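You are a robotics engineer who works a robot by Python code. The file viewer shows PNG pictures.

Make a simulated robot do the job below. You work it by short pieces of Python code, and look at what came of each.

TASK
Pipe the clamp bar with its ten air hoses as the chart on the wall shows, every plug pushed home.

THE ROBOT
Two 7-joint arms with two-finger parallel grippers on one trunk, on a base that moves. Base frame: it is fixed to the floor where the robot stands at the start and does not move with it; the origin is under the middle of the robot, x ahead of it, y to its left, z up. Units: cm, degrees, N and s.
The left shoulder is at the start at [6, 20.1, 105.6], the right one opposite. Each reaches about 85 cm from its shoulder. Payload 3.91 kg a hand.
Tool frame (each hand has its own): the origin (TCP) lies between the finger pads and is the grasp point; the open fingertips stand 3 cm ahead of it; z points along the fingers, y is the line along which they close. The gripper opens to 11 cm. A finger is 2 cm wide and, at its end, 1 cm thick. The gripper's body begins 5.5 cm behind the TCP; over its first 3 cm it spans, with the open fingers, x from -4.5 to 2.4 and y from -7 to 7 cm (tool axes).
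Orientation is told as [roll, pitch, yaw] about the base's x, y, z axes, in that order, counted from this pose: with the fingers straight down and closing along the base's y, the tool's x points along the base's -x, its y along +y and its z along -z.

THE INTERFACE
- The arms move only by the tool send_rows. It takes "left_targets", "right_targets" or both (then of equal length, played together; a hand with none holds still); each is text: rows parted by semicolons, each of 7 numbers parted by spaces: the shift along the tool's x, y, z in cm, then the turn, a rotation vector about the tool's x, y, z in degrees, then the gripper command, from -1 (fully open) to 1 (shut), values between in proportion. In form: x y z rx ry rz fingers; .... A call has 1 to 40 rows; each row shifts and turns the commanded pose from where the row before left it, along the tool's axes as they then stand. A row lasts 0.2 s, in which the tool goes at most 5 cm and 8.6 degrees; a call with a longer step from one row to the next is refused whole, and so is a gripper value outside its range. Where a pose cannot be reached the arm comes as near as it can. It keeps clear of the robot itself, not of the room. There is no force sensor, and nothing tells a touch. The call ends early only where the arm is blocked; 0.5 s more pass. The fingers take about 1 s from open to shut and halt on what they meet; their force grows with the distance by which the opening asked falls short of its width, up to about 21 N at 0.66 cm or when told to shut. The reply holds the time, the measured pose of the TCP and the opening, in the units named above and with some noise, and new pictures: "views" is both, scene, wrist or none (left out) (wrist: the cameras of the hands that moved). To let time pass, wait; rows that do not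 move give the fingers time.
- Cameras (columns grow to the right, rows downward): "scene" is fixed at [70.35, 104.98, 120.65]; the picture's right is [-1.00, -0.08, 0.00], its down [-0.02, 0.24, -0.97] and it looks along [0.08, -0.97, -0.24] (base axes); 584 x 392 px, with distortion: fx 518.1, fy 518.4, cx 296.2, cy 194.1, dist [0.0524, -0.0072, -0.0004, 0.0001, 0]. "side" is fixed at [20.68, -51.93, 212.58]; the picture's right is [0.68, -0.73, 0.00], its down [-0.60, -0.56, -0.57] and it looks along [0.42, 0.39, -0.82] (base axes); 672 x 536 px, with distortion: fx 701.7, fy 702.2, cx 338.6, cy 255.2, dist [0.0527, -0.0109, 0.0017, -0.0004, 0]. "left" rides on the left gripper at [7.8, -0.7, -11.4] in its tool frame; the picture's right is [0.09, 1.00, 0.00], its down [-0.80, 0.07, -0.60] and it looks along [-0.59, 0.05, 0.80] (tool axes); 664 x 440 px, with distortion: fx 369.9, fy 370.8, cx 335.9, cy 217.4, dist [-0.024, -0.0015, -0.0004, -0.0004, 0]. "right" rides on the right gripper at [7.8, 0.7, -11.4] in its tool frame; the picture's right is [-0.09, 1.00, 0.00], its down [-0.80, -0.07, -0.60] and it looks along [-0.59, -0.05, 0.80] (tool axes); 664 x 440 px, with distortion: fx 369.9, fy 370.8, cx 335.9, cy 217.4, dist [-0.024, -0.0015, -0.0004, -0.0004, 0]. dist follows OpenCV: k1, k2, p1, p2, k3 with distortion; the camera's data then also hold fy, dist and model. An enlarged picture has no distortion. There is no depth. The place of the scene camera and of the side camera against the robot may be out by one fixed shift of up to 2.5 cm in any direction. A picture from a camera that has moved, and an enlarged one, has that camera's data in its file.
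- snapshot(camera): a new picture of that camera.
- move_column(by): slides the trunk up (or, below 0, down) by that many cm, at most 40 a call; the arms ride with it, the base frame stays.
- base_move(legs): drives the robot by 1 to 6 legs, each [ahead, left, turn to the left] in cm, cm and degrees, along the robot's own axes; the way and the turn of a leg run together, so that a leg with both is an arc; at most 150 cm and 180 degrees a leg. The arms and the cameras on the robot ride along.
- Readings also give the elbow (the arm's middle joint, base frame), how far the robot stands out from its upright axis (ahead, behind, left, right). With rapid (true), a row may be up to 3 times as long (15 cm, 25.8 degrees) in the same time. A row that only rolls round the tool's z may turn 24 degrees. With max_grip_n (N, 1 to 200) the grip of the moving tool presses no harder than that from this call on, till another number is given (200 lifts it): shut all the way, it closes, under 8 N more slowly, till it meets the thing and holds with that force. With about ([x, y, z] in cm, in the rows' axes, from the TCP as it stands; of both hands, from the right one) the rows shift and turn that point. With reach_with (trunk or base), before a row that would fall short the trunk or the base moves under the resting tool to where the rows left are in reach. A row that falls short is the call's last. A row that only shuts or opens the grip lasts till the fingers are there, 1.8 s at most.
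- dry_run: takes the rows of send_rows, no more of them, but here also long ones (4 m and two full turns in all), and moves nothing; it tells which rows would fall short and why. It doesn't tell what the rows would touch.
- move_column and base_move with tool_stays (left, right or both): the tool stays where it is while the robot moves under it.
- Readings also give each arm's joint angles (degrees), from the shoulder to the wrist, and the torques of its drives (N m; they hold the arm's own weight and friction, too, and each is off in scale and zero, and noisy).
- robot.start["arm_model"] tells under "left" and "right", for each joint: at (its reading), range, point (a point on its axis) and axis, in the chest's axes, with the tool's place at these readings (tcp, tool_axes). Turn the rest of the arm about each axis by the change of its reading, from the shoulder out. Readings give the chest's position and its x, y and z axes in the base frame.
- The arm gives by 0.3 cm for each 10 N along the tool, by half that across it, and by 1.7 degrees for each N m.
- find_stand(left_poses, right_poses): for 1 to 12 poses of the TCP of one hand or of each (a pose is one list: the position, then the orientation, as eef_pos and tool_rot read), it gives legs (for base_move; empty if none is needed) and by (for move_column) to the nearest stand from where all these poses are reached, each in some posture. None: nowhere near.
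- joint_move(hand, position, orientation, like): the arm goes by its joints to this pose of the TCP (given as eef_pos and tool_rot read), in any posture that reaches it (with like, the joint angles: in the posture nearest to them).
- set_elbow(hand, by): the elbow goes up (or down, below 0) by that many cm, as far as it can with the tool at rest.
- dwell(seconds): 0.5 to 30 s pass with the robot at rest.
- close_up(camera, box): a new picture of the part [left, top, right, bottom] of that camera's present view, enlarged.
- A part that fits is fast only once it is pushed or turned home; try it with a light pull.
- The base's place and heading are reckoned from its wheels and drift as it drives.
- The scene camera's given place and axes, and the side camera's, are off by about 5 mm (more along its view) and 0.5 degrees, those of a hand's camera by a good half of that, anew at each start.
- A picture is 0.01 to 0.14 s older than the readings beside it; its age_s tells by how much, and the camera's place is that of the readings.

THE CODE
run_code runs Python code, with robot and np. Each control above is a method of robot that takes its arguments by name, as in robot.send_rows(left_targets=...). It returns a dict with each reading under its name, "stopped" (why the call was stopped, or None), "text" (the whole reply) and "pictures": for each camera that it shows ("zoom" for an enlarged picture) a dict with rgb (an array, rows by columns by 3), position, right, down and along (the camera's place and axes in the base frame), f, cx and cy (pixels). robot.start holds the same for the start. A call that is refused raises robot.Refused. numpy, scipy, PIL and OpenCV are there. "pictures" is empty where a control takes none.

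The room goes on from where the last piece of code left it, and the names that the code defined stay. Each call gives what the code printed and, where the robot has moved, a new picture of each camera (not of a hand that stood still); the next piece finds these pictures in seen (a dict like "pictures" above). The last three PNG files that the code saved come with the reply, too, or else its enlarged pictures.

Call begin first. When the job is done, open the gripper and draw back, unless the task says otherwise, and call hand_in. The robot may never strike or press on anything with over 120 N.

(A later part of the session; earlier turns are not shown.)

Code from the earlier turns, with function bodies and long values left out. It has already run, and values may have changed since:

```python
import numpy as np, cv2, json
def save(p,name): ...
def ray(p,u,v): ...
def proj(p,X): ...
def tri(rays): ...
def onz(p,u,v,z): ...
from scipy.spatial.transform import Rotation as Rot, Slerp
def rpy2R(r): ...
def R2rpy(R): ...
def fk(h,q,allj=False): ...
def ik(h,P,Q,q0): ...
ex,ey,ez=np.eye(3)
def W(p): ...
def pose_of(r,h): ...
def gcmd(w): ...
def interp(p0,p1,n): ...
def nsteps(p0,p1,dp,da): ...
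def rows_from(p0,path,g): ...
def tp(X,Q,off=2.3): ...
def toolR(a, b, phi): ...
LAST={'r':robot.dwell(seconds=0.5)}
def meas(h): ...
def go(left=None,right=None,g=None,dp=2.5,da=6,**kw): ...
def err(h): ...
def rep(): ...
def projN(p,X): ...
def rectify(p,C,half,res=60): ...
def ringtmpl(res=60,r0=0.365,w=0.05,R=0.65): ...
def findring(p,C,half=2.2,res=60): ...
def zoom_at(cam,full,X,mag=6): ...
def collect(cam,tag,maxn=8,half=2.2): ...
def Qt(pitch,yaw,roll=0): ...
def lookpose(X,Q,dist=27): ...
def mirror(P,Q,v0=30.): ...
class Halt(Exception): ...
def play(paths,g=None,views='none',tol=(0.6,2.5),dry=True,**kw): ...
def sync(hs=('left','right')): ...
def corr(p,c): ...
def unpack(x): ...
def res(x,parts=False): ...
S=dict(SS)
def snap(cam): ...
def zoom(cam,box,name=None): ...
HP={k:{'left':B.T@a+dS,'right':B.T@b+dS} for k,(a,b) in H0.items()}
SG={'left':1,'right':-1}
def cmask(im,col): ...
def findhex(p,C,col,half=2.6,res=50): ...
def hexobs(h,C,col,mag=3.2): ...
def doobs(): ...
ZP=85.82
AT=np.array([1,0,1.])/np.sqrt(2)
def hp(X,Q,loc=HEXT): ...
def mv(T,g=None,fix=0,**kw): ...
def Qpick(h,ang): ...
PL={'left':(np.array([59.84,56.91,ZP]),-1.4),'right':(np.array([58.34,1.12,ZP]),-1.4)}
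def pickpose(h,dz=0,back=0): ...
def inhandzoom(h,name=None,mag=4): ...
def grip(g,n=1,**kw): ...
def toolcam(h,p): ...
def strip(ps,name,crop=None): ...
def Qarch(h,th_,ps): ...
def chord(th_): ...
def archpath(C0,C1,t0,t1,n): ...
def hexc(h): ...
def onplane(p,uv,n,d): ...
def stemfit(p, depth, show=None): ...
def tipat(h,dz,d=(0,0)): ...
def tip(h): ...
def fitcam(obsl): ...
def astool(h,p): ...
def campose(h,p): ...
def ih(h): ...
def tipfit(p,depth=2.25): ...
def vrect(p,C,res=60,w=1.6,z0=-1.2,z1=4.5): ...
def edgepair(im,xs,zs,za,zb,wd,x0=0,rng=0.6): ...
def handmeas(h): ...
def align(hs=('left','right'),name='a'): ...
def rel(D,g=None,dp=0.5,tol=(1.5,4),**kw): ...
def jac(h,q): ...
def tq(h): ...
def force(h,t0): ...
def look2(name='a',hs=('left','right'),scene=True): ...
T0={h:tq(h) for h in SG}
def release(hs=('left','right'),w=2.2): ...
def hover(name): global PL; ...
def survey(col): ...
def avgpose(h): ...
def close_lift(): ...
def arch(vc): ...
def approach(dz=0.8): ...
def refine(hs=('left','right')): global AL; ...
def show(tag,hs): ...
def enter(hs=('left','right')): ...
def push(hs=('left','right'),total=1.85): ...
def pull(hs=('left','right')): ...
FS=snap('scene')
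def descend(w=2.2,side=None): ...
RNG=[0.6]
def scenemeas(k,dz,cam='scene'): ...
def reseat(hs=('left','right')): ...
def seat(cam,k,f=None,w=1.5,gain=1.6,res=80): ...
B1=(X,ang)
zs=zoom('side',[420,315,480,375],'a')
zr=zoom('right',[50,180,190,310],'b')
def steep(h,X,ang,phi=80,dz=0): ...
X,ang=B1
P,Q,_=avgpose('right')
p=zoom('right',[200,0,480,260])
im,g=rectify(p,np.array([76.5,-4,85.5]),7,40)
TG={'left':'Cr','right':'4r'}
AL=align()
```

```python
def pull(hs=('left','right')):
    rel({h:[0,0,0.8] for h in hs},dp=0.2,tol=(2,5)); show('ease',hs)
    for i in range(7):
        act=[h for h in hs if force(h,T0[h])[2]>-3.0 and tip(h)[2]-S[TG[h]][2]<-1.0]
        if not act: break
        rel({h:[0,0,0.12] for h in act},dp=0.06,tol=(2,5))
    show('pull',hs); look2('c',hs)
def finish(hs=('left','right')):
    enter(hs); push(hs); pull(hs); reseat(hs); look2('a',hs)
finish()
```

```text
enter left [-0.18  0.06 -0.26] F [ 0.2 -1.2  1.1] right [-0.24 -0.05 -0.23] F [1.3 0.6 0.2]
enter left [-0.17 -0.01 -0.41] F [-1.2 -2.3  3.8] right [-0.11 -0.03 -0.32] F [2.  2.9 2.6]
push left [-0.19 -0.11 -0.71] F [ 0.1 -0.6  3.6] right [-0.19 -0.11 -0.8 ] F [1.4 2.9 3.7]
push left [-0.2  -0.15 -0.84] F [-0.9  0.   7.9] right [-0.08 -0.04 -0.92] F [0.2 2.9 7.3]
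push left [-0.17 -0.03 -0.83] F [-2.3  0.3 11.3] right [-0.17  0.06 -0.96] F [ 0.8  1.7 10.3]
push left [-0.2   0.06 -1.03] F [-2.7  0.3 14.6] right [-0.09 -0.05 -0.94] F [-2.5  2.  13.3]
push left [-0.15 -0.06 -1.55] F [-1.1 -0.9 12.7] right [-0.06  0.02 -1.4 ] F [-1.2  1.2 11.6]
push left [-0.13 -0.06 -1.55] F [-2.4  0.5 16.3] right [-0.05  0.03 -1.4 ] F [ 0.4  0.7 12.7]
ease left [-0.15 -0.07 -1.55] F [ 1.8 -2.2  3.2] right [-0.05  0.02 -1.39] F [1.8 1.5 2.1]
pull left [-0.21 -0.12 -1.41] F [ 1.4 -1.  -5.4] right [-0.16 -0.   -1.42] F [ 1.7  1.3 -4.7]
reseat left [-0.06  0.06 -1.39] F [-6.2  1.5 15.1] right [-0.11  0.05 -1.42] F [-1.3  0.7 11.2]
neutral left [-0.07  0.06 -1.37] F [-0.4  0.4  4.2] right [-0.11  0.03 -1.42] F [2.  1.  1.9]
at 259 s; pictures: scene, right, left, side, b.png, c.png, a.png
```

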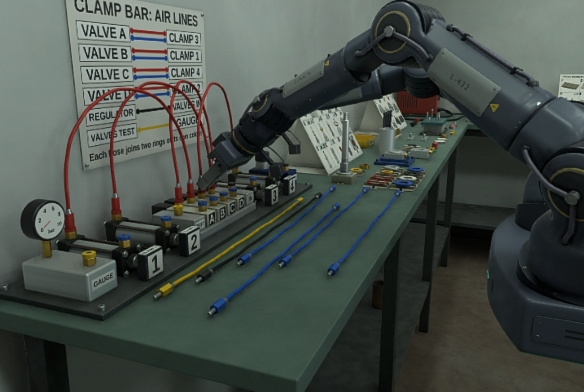

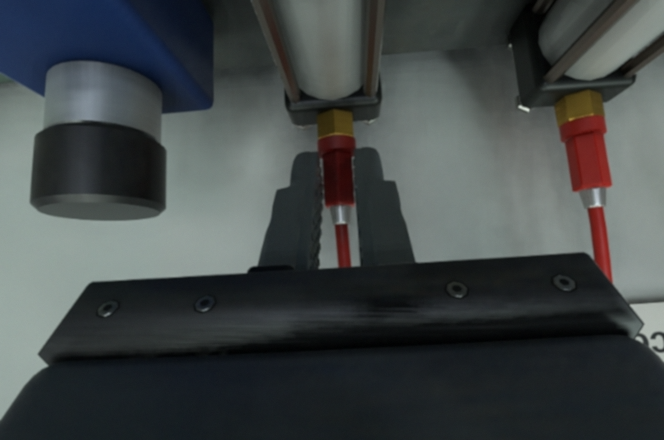

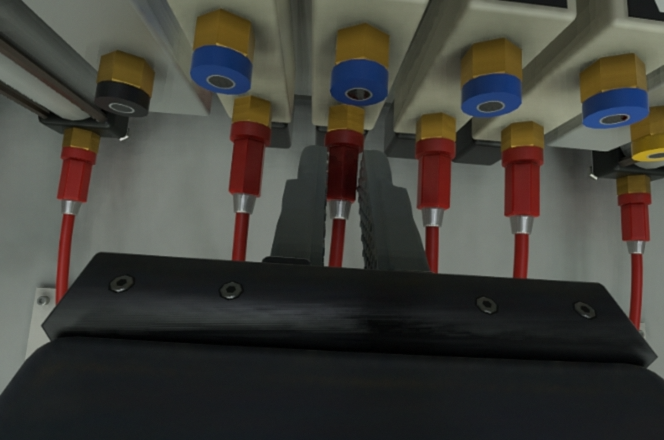

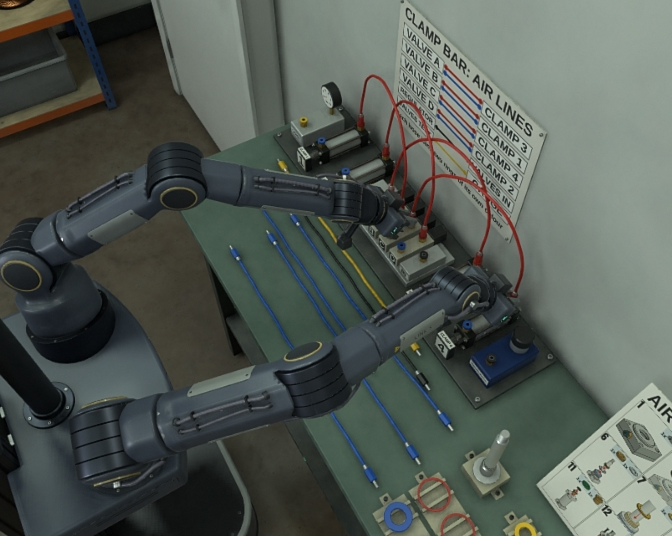

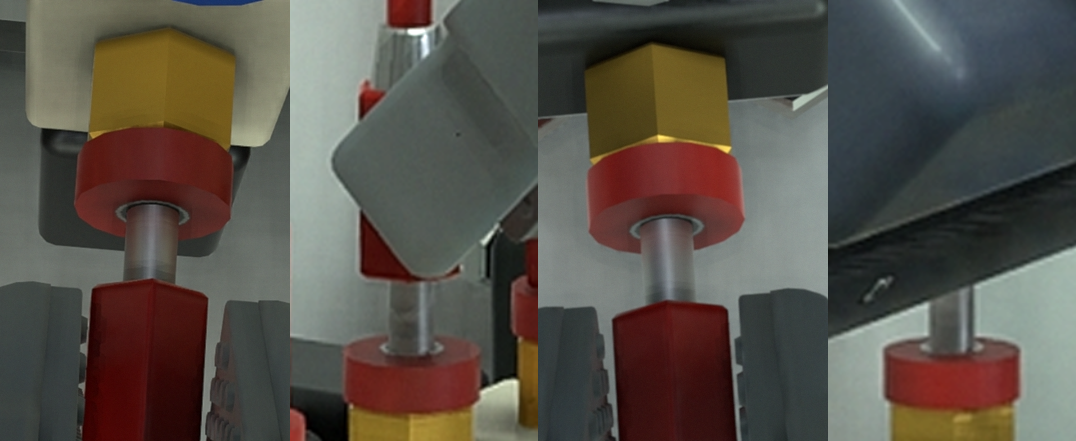

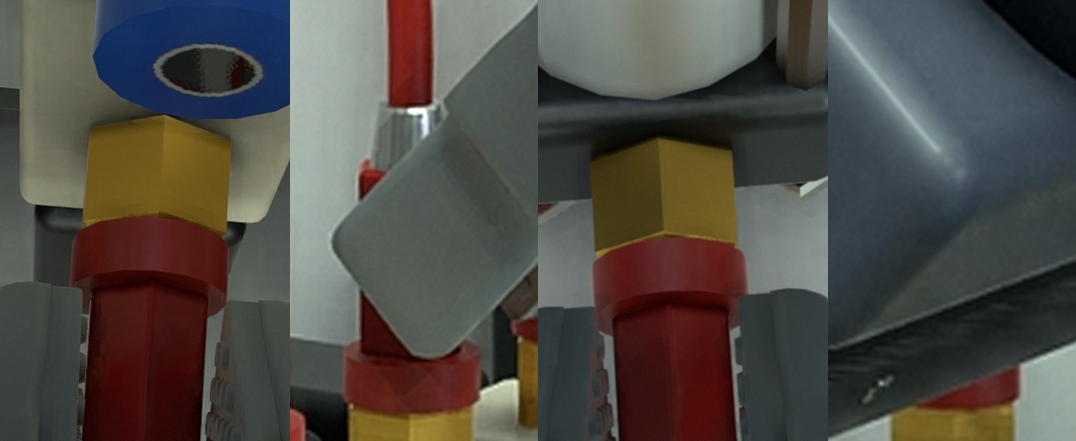

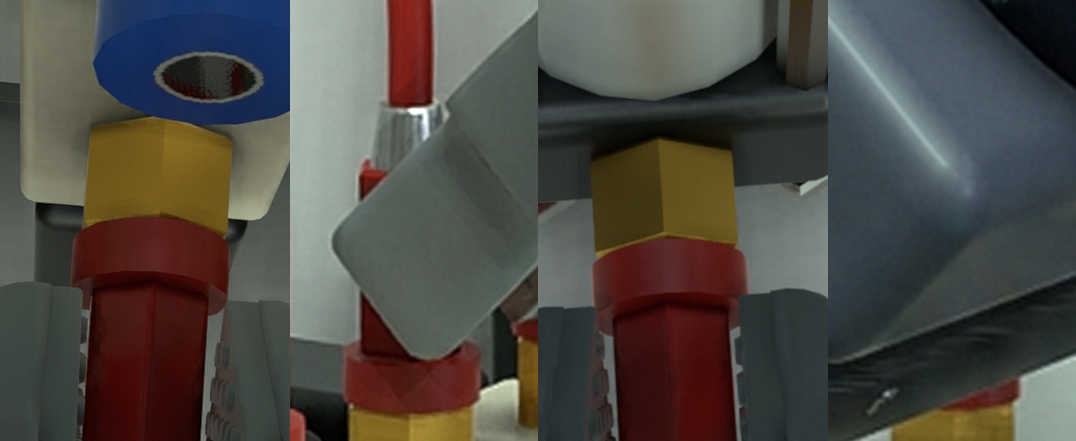

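```python
release()
fl,fr=snap('left'),snap('right')
strip([seat('left','Cr',fl),seat('left','Dr',fl),seat('left','Br',fl),seat('right','4r',fr),seat('right','3r',fr)],'c')
def steephover(name,phi=85):
    global PL
    a,b=HP[name]['left'],HP[name]['right']; ang=np.degrees(np.arctan2(-(a-b)[0],(a-b)[1]))
    PL={h:(np.r_[HP[name][h][:2],ZP],ang) for h in SG}
    mv({h:steep(h,PL[h][0]*[0,1,1]+[72,0,0],ang,phi,14) for h in SG},g={h:gcmd(3.5) for h in SG},dp=3,da=7)
    mv({h:steep(h,PL[h][0],ang,phi,5) for h in SG},dp=2)
steephover('yel'); survey('y'); rep()
```

```text
left [82.45 61.7  85.82] -0.0 [1.35 2.55] shift [0.11 0.   0.  ]
right [82.22  5.9  85.82] -0.4 [1.34 2.53] shift [0.01 0.04 0.  ]
left pos [82.41 61.44 93.5 ] err [ 0.07 -0.04  0.12] [-0.   -0.2  -0.19] open 3.45 q [ 10.  52.   5.  54. -31.  72. -88.] elb [ 52.  60. 123.]
right pos [82.04  6.09 93.27] err [-0.18  0.01 -0.11] [0.1  0.2  0.01] open 3.46 q [ 13.  59.  36.  58. -56.  81. -66.] elb [ 53.  -4. 120.]
chest [ 19.89  28.71 105.53] clock 270.2
at 270 s; pictures: scene, right, left, side, c.png, a.png
```

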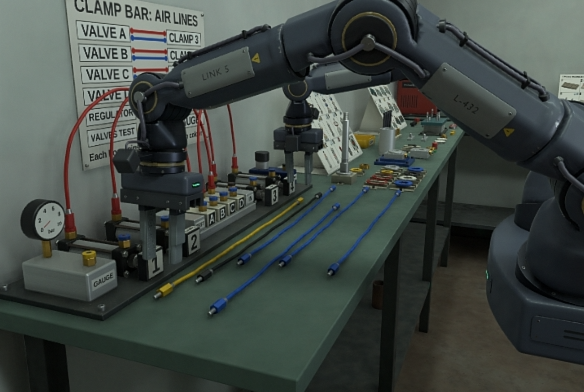

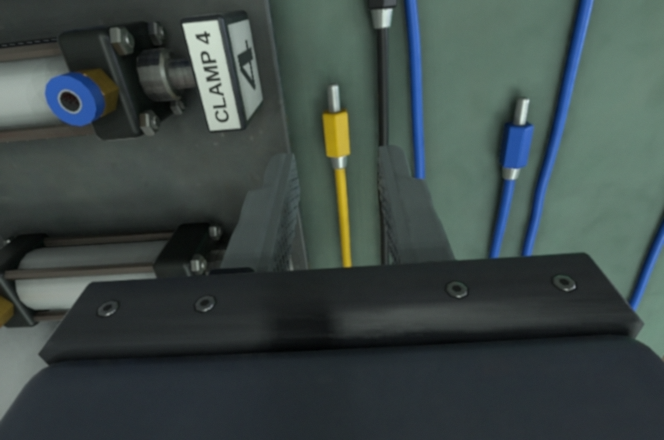

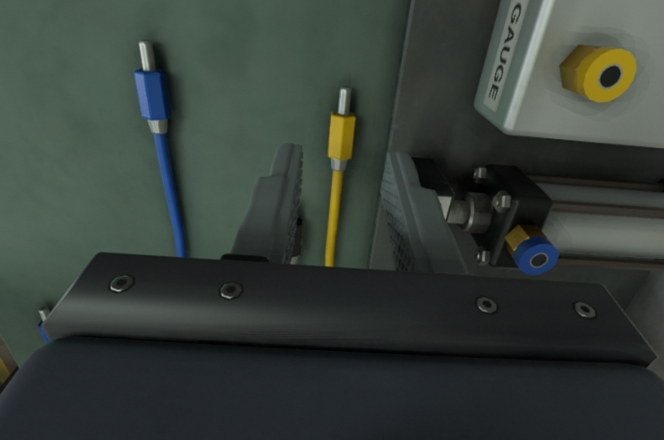

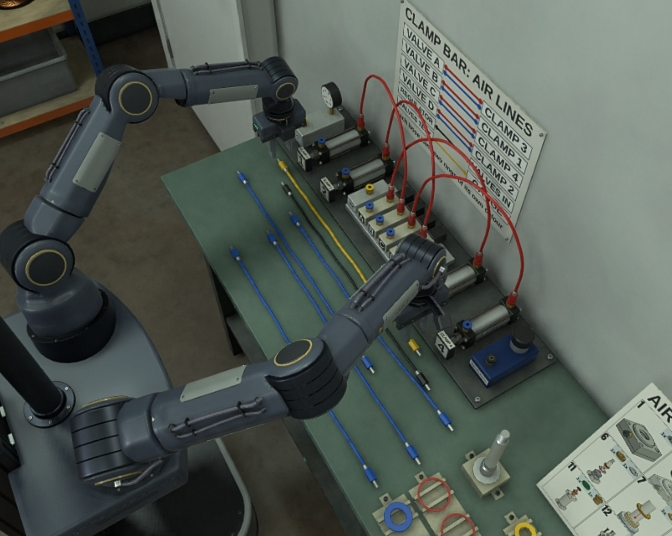

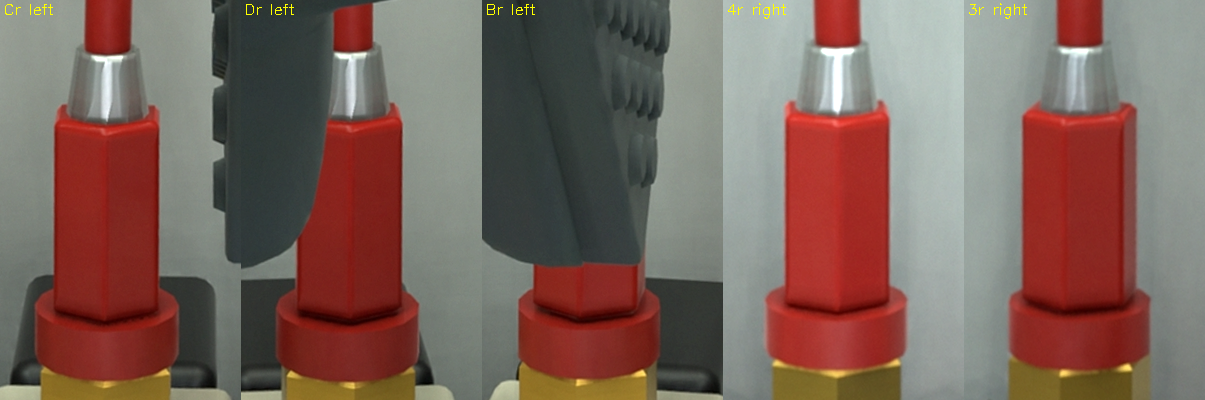

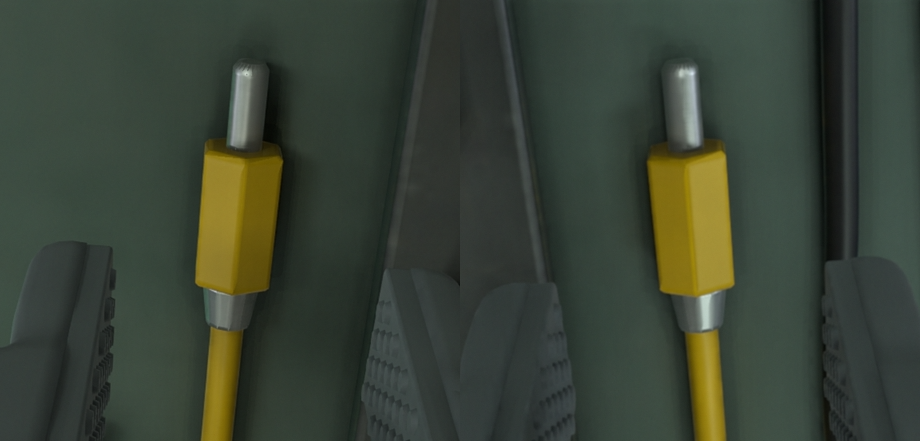

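```python
def transfer(u_new,vshift,w=2.1,phi=85):
    mv({h:steep(h,*PL[h],phi,1.3) for h in SG},g={h:gcmd(w) for h in SG},dp=1)
    D={h:steep(h,*PL[h],phi,0)[0]-avgpose(h)[0] for h in SG}
    rel({h:D[h]*[1,1,0]+[0,0,-0.1] for h in SG},dp=0.3); rel({h:[0,0,D[h][2]+0.1] for h in SG},dp=0.4)
    sync(); grip({'left':1,'right':1}); LAST['r']=robot.dwell(seconds=0.5)
    op=[LAST['r'][h+'_opening'] for h in SG]; print(op)
    if not all(1.2<o<1.55 for o in op): raise Halt('grip')
    rel({h:[0,-0.2*SG[h],8] for h in SG},dp=1.5)
    rel({h:[u_new-PL[h][0][0],vshift,0] for h in SG},dp=2)
    rel({h:[0,0.15*SG[h],-6.5] for h in SG},dp=1.5); rel({h:[0,0,-1.45] for h in SG},dp=0.5)
    grip({h:gcmd(2.6) for h in SG}); LAST['r']=robot.dwell(seconds=0.5)
    rel({h:[0,0,6] for h in SG},dp=1.5)
    return {h:np.array([u_new,PL[h][0][1]+vshift,ZP]) for h in SG}
def hover2(name):
    global PL
    PL={h:(np.r_[HP[name][h][:2],ZP],0.) for h in SG}
    mv({h:pickpose(h,7,0) for h in SG},g={h:gcmd(3.5) for h in SG},dp=2,da=6)
    mv({h:pickpose(h,4,0) for h in SG},dp=2)
HP['yel']=transfer(65.6,-2); hover2('yel'); survey('y'); rep()
```

```text
[1.36, 1.38]
left [65.8  59.55 85.82] -0.5 [1.35 2.47] shift [ 0.2  -0.15  0.  ]
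right [65.68  3.79 85.82] -0.5 [1.33 2.46] shift [ 0.08 -0.11  0.  ]
left pos [65.64 57.63 91.9 ] err [ 0.04 -0.16 -0.15] [ 0.1   0.14 -0.06] open 3.46 q [-13.  42.  -7. 104. -66.  70. -36.] elb [ 48.  52. 131.]
right pos [65.5   5.77 92.05] err [-0.1  -0.04 -0.  ] [ 0.1  -0.07  0.37] open 3.47 q [  2.  50.  25. 101. -76.  91. -27.] elb [ 51.  -0. 126.]
chest [ 19.87  28.68 105.6 ] clock 286.8
at 287 s; pictures: scene, right, left, side, a.png
```

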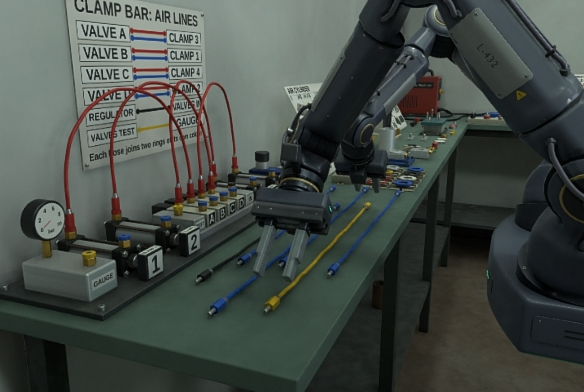

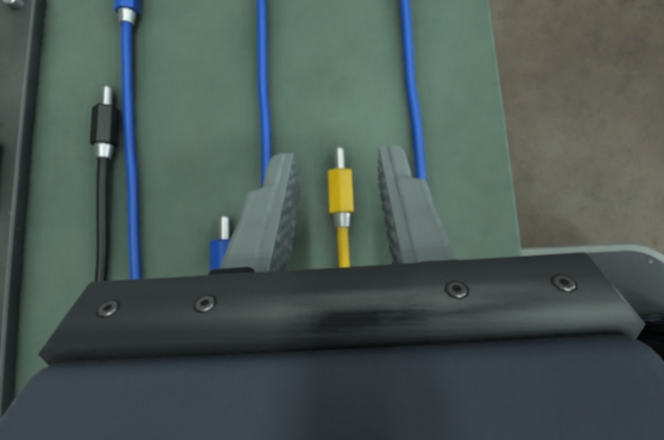

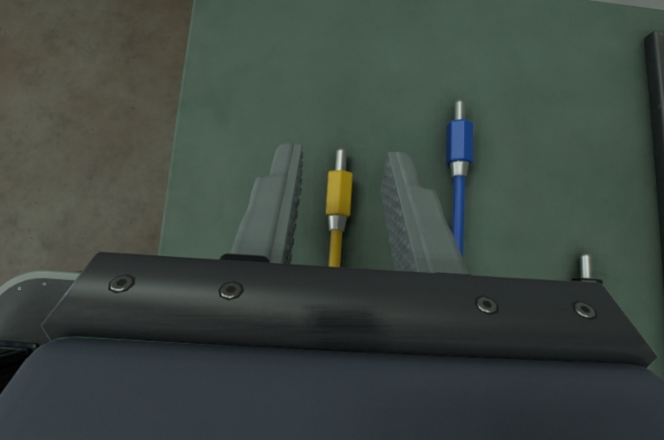

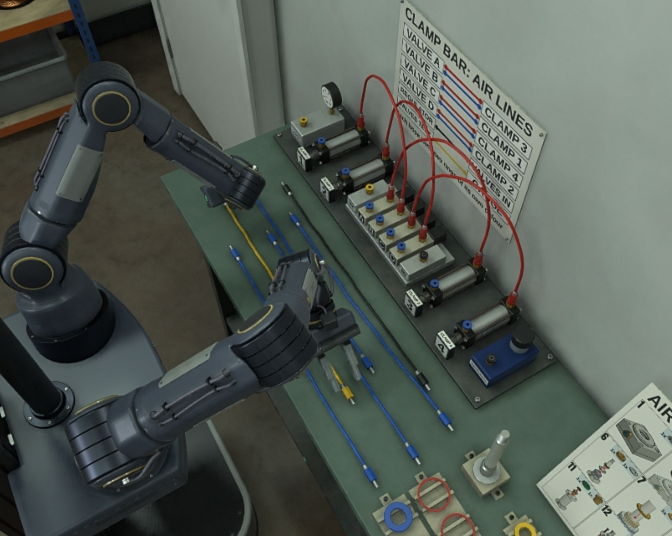

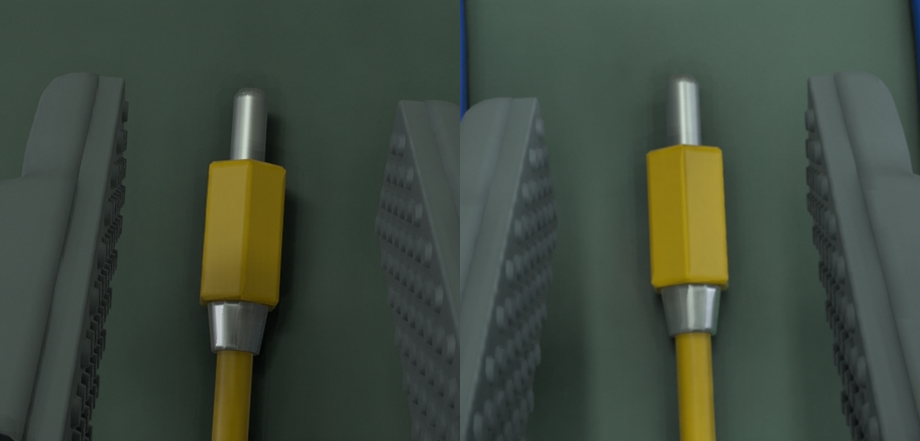

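```python
descend(2.3); close_lift()
TG={'left':'G','right':'T'}; RNG[0]=0.45
arch(50); approach(1.0); rep(); AL=align(name='c')
```

```text
left by pose [ 0.02 -0.13 -1.42] by picture [-0.08 -0.05 -1.42] w 0.57
right by pose [-0.01 -0.12 -1.29] by picture [-0.09 -0.15 -1.29] w 0.54
left off [-0.17  0.08  0.1 ] depth 2.28
right off [-0.02  0.02  0.18] depth 2.33
left open 1.38 tip a 4.38 y 0.01 w 0.57
right open 1.38 tip a 4.40 y 0.05 w 0.54
left lifted: tip a 4.38 y 0.02 w 0.57
right lifted: tip a 4.39 y 0.05 w 0.55
left pos [88.98 66.84 97.85] err [0.   0.1  0.21] [-0.14 -0.    0.16] open 1.38 q [ 13.  41.  -7.  74.   6.  17. -29.] elb [ 47.  62. 128.]
right pos [91.43 40.61 97.7 ] err [ 0.09 -0.14  0.05] [ 0.   0.1 -0.1] open 1.38 q [-23.  77.  28.  42. -85.  54.  64.] elb [ 56.  18. 117.]
chest [ 19.99  28.84 105.58] clock 305.6
left G ring 0.78 | by cam pose [0.14 0.07 1.17] | by ring [0.   0.12] | by TCP [0.   0.1  1.21] | scene e -0.32 (22.4, 27.9, -0.01) -> du,dv [0.32 0.14] dz 1.01
right T ring 0.74 | by cam pose [0.16 0.   0.99] | by ring [ 0.31 -0.08] | by TCP [ 0.08 -0.14  1.05] | scene e -0.16 (2.8, 8.3, -0.03) -> du,dv [ 0.25 -0.08] dz 1.02
at 306 s; pictures: scene, right, left, side, a.png, b.png, c.png
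```

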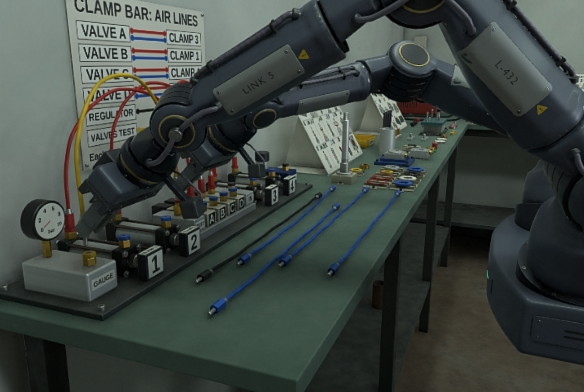

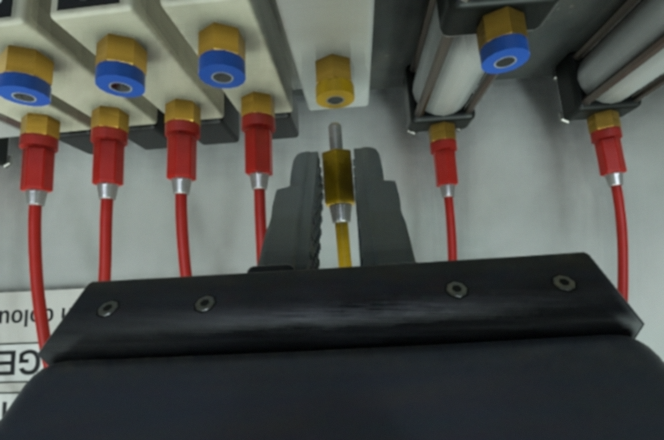

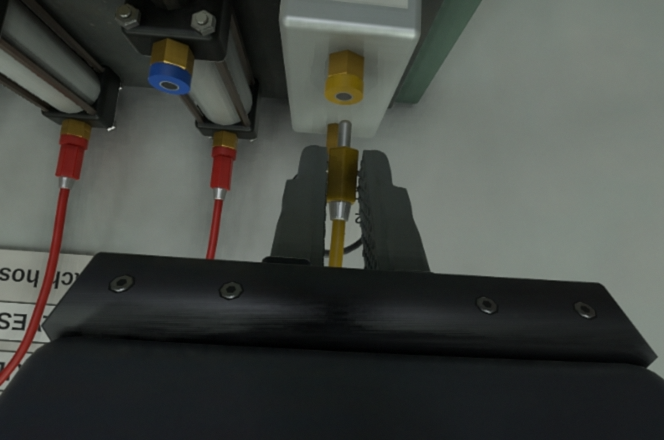

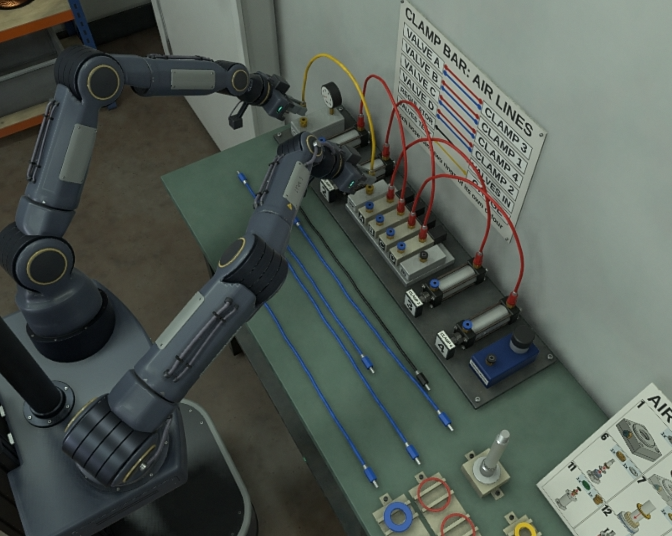

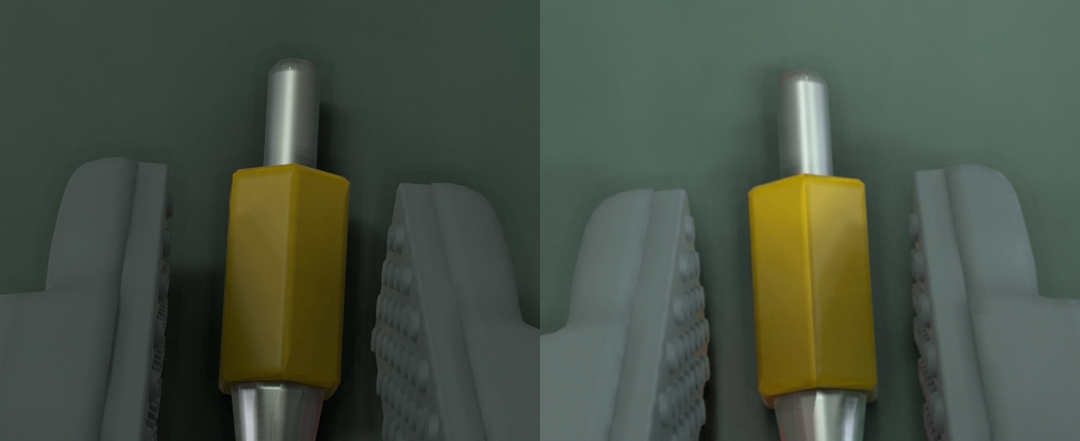

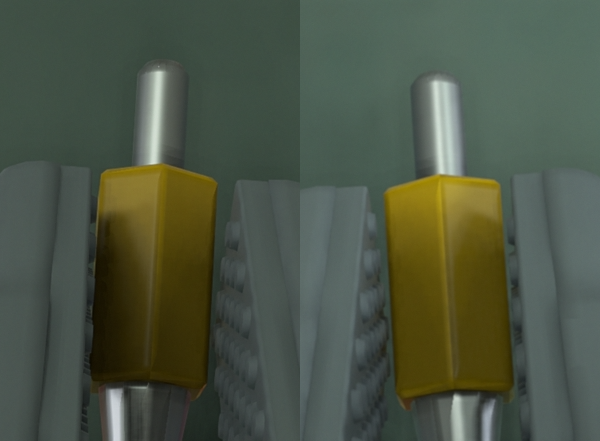

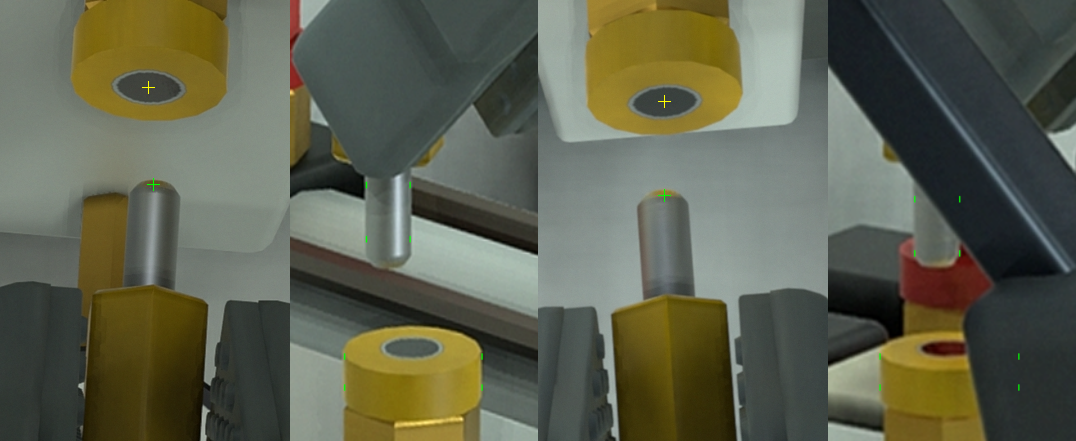

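```python
rel({h:[-AL[h]['d'][0],-AL[h]['d'][1],0.35-AL[h]['dz']] for h in SG},dp=0.25)
RNG[0]=0.2; AL=align()
```

```text
left G ring 0.73 | by cam pose [-0.12 -0.11  0.44] | by ring [-0.14 -0.01] | by TCP [-0.28 -0.15  0.39] | scene e -0.03 (20.5, 28.7, -0.01) -> du,dv [0.04 0.  ] dz 0.36
right T ring 0.76 | by cam pose [-0.22  0.14  0.4 ] | by ring [-0.15  0.08] | by TCP [-0.1   0.04  0.35] | scene e -0.01 (14.2, 10.9, -0.02) -> du,dv [-0.04  0.08] dz 0.35
at 307 s; pictures: scene, right, left, side, a.png
```

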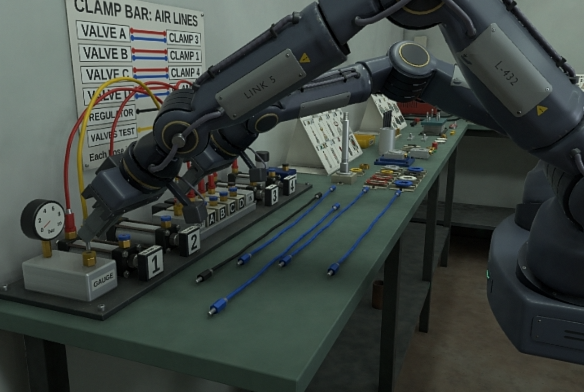

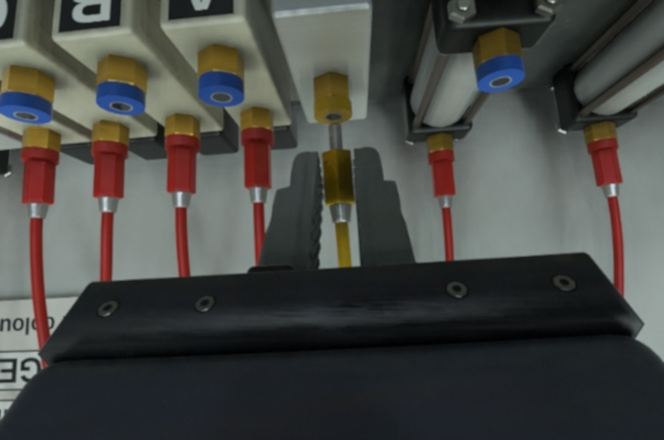

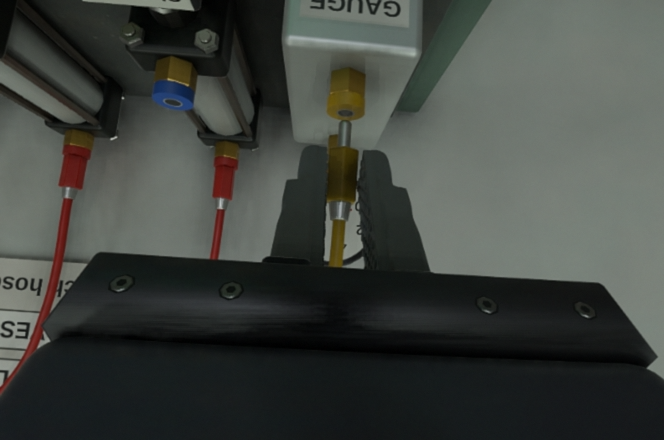

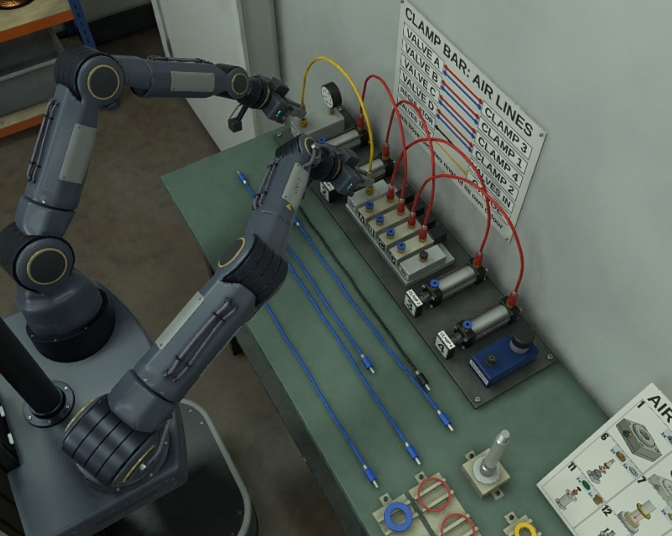

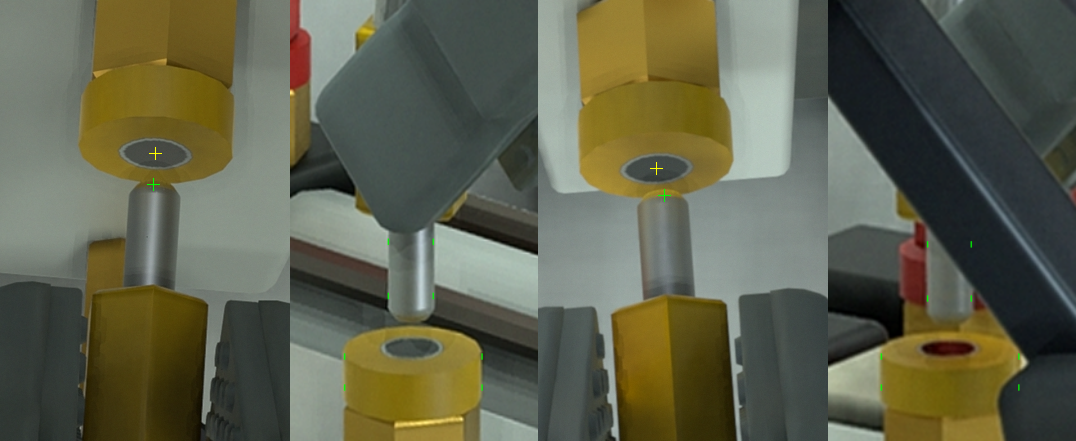

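```python
finish()
```

```text
enter left [-0.33 -0.15 -0.12] F [-1.  -0.2  1. ] right [-0.11 -0.04 -0.2 ] F [0.6 0.9 0.1]
enter left [-0.21 -0.08 -0.26] F [-2.2 -1.3  3.9] right [-0.18 -0.04 -0.58] F [-1.6  0.4  3.9]
push left [-0.33 -0.08 -0.66] F [-1.8 -1.7  4.1] right [-0.15 -0.09 -0.81] F [1.3 0.7 4. ]
push left [-0.12 -0.14 -0.89] F [-3.1 -1.3  9.1] right [-0.14  0.13 -0.94] F [0.7 0.6 8.3]
push left [-0.29 -0.08 -0.94] F [-3.2 -1.7 11.8] right [-0.19  0.03 -1.01] F [ 0.9  0.6 11.6]
push left [-0.32  0.05 -0.86] F [-3.8 -2.4 15.1] right [-0.19  0.03 -1.06] F [-0.6  1.3 13.7]
push left [-0.25 -0.1  -1.34] F [-3.7 -2.5 12.7] right [-0.18 -0.11 -1.35] F [-1.1  1.1 11.2]
push left [-0.24 -0.1  -1.34] F [-5.6 -3.  16.3] right [-0.14 -0.1  -1.35] F [ 0.3  2.  14.1]
ease left [-0.27 -0.11 -1.34] F [ 2.6 -0.6  1.7] right [-0.17 -0.12 -1.36] F [1.5 0.5 2.9]
pull left [-0.34 -0.11 -1.34] F [-0.4 -1.9 -5. ] right [-0.08 -0.04 -1.33] F [ 1.7  1.8 -5.5]
reseat left [-0.29 -0.1  -1.34] F [-5.3 -1.6 10.2] right [-0.2   0.11 -1.51] F [ 0.7 -0.8 10.4]
neutral left [-0.29 -0.1  -1.34] F [1.9 0.5 0. ] right [-0.2   0.11 -1.51] F [ 2.3 -0.4  2.8]
at 322 s; pictures: scene, right, left, side, b.png, c.png, a.png
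```

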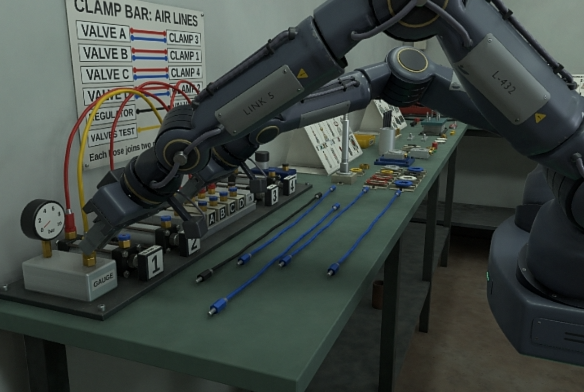

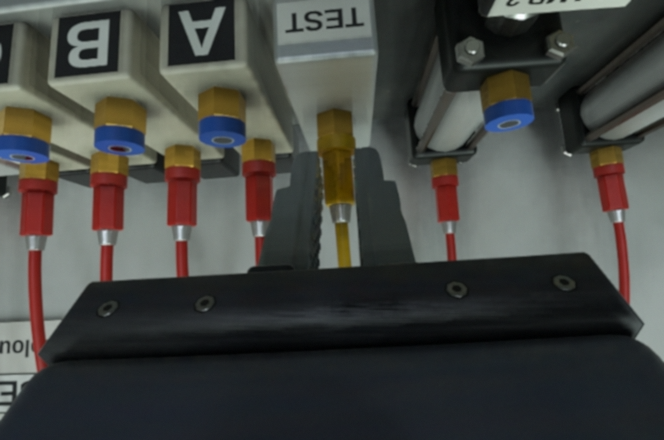

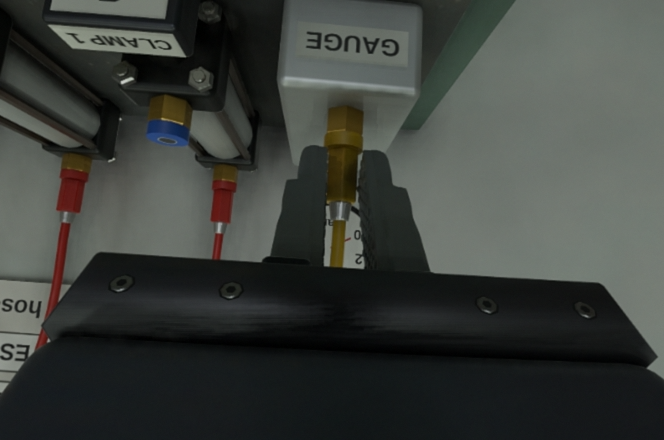

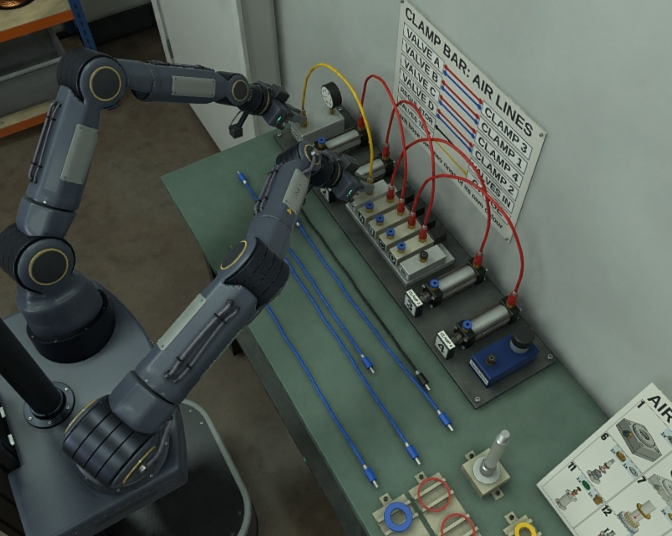

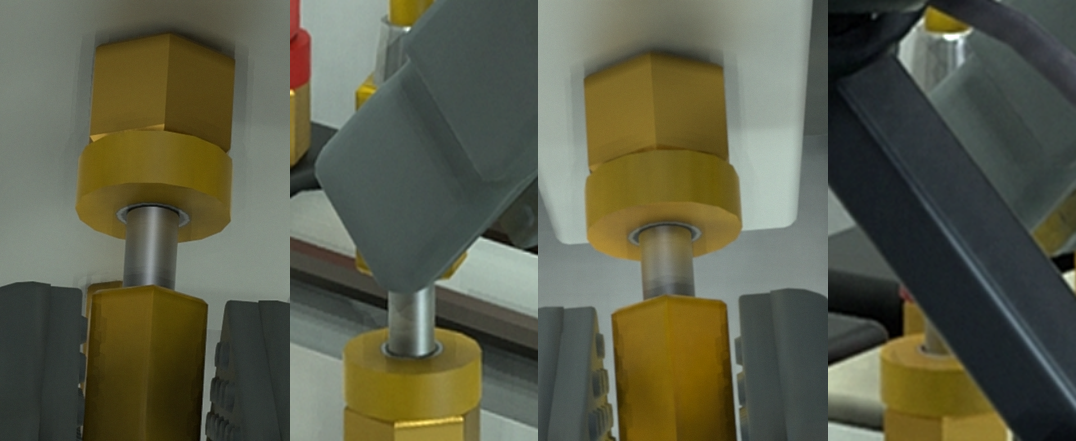

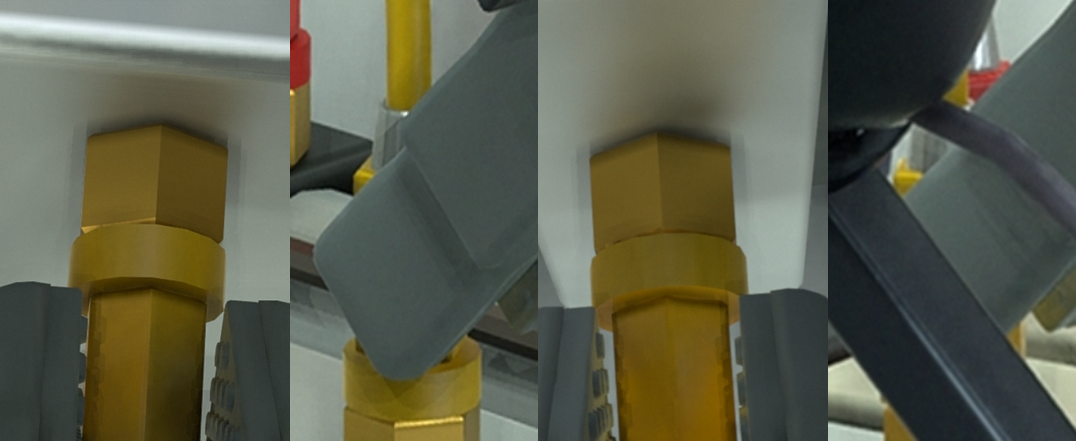

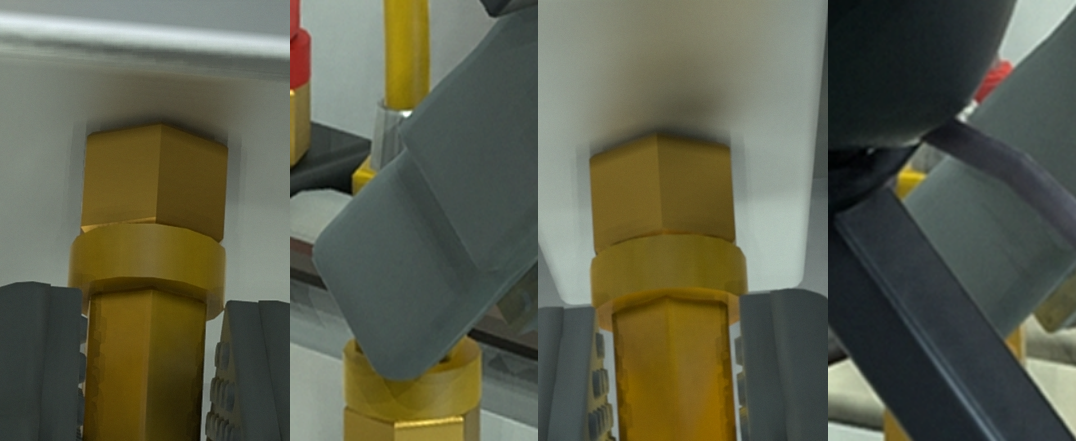

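```python
release()
fl,fr=snap('left'),snap('right')
strip([seat('left','G',fl),seat('right','T',fr),seat('scene','G',FS)],'c')
Xb=np.array([78.6,-9.96,ZP])
mv({'left':steep('left',[72,54.6,ZP],0,85,14),'right':steep('right',[72,-6,ZP],0,85,14)},g={h:gcmd(3.5) for h in SG},dp=3,da=7)
mv({'right':steep('right',Xb,0,85,5)},dp=2)
p,X,ang,sz=hexobs('right',Xb,'b'); print(X,ang,sz)
mv({'right':steep('right',X,ang,85,1.2)},g={'right':gcmd(2.6)},dp=1)
P,Q,_=avgpose('right'); rel({'right':steep('right',X,ang,85,0)[0]-P},dp=0.4)
sync(['right']); grip({'right':1}); print(LAST['r']['right_opening'])
rel({'right':[-0.3,0,0.2]}); rel({'right':[-2.6,0,0]}); rel({'right':[0,0,-0.2]})
grip({'right':gcmd(2.6)}); LAST['r']=robot.dwell(seconds=0.5)
rel({'right':[0,0,5]},dp=1.5); HP['b1']['right']=X+[-2.9,0,0]
PL={h:(np.r_[HP['blk'][h][:2],ZP],0.) for h in SG}
mv({h:steep(h,PL[h][0],0,85,5) for h in SG},g={h:gcmd(3.5) for h in SG},dp=2)
ims=[]
for h in SG:
    f=snap(h); p=zoom_at(h,f,PL[h][0],3.2); im,g=rectify(p,PL[h][0],3.2,70); ims.append(im); print(im[224,224],im[224,215],im[224,240],im[224,300],im[100,300])
strip(ims,'a')
```

```text
[78.54 -9.77 85.82] 1.55082256955086 [1.34 2.52]
1.39
[45 49 48] [45 48 46] [45 49 46] [22 26 23] [36 44 37]
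[26 29 28] [63 69 68] [28 31 30] [54 67 60] [60 75 67]
at 343 s; pictures: scene, right, left, side, c.png, a.png
```

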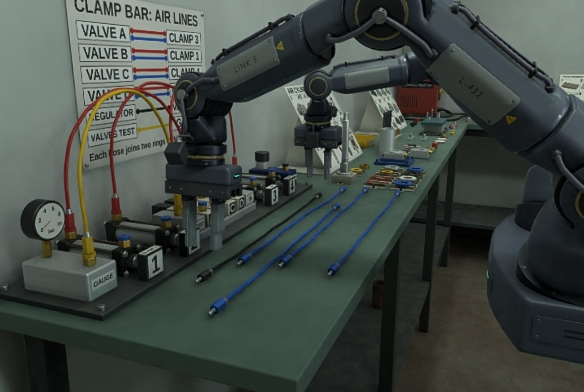

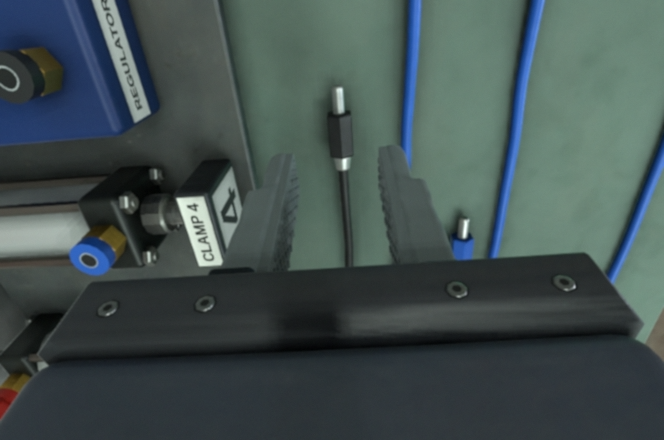

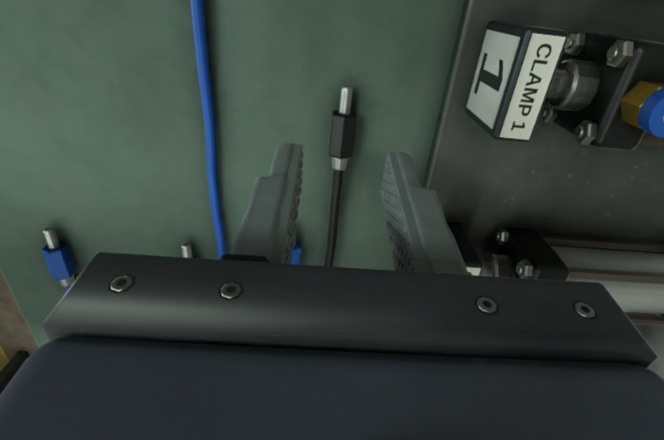

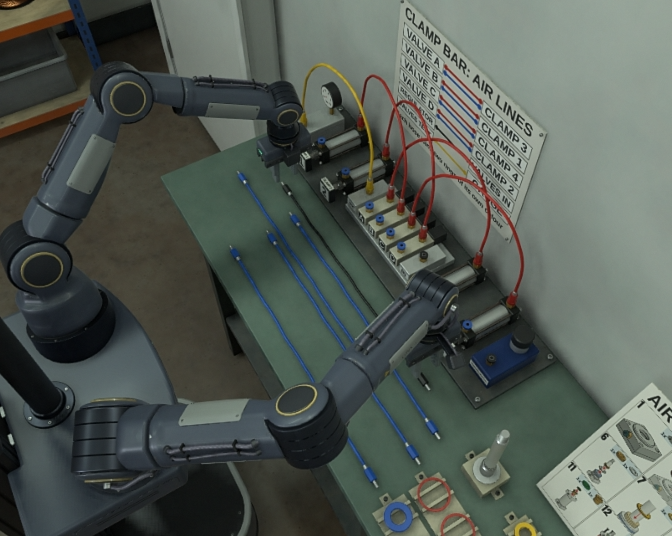

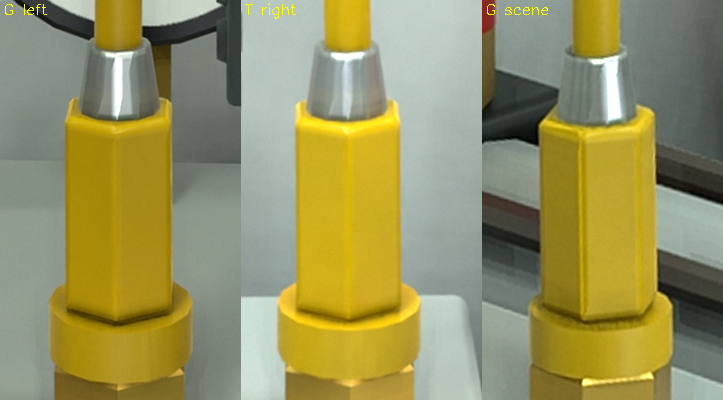

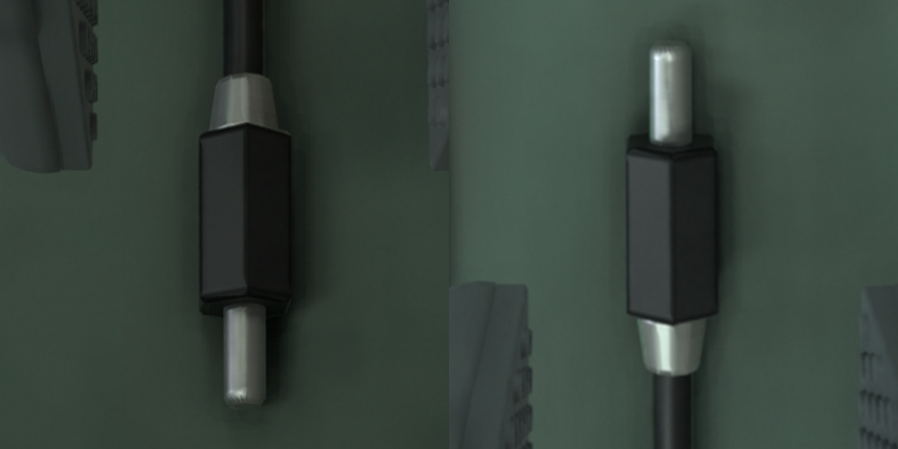

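```python
PL['left']=(PL['left'][0]+[0.30,-0.06,0],0.); PL['right']=(PL['right'][0]+[-0.02,0.07,0],0.)
HP['blk']=transfer(65.6,0,w=2.4); hover2('blk')
ims=[]
for h in SG:
    P,Q,p=avgpose(h); a_,y_,w_,im=tipfit(astool(h,p),P[2]-ZP); X=P+Q@((a_-2.6)*AT+(y_-0.06)*ey); X[2]=ZP; print(h,a_,y_,w_,X,X-PL[h][0]); PL[h]=(X,0.)
    f=snap(h); p=zoom_at(h,f,X,3.2); im,g=rectify(p,X,3.2,70); cv2.drawMarker(im,(224,224),(0,255,0),cv2.MARKER_CROSS,14,1); ims.append(im)
strip(ims,'a')
```

```text
[1.37, 1.36]
left 4.420000000000001 0.15000000000000002 0.58 [65.52 54.58 85.82] [-0.08 -0.    0.  ]
right 4.78 -0.07 0.53 [65.55 -1.25 85.82] [-0.05 -0.14  0.  ]
at 360 s; pictures: scene, right, left, side, a.png
```

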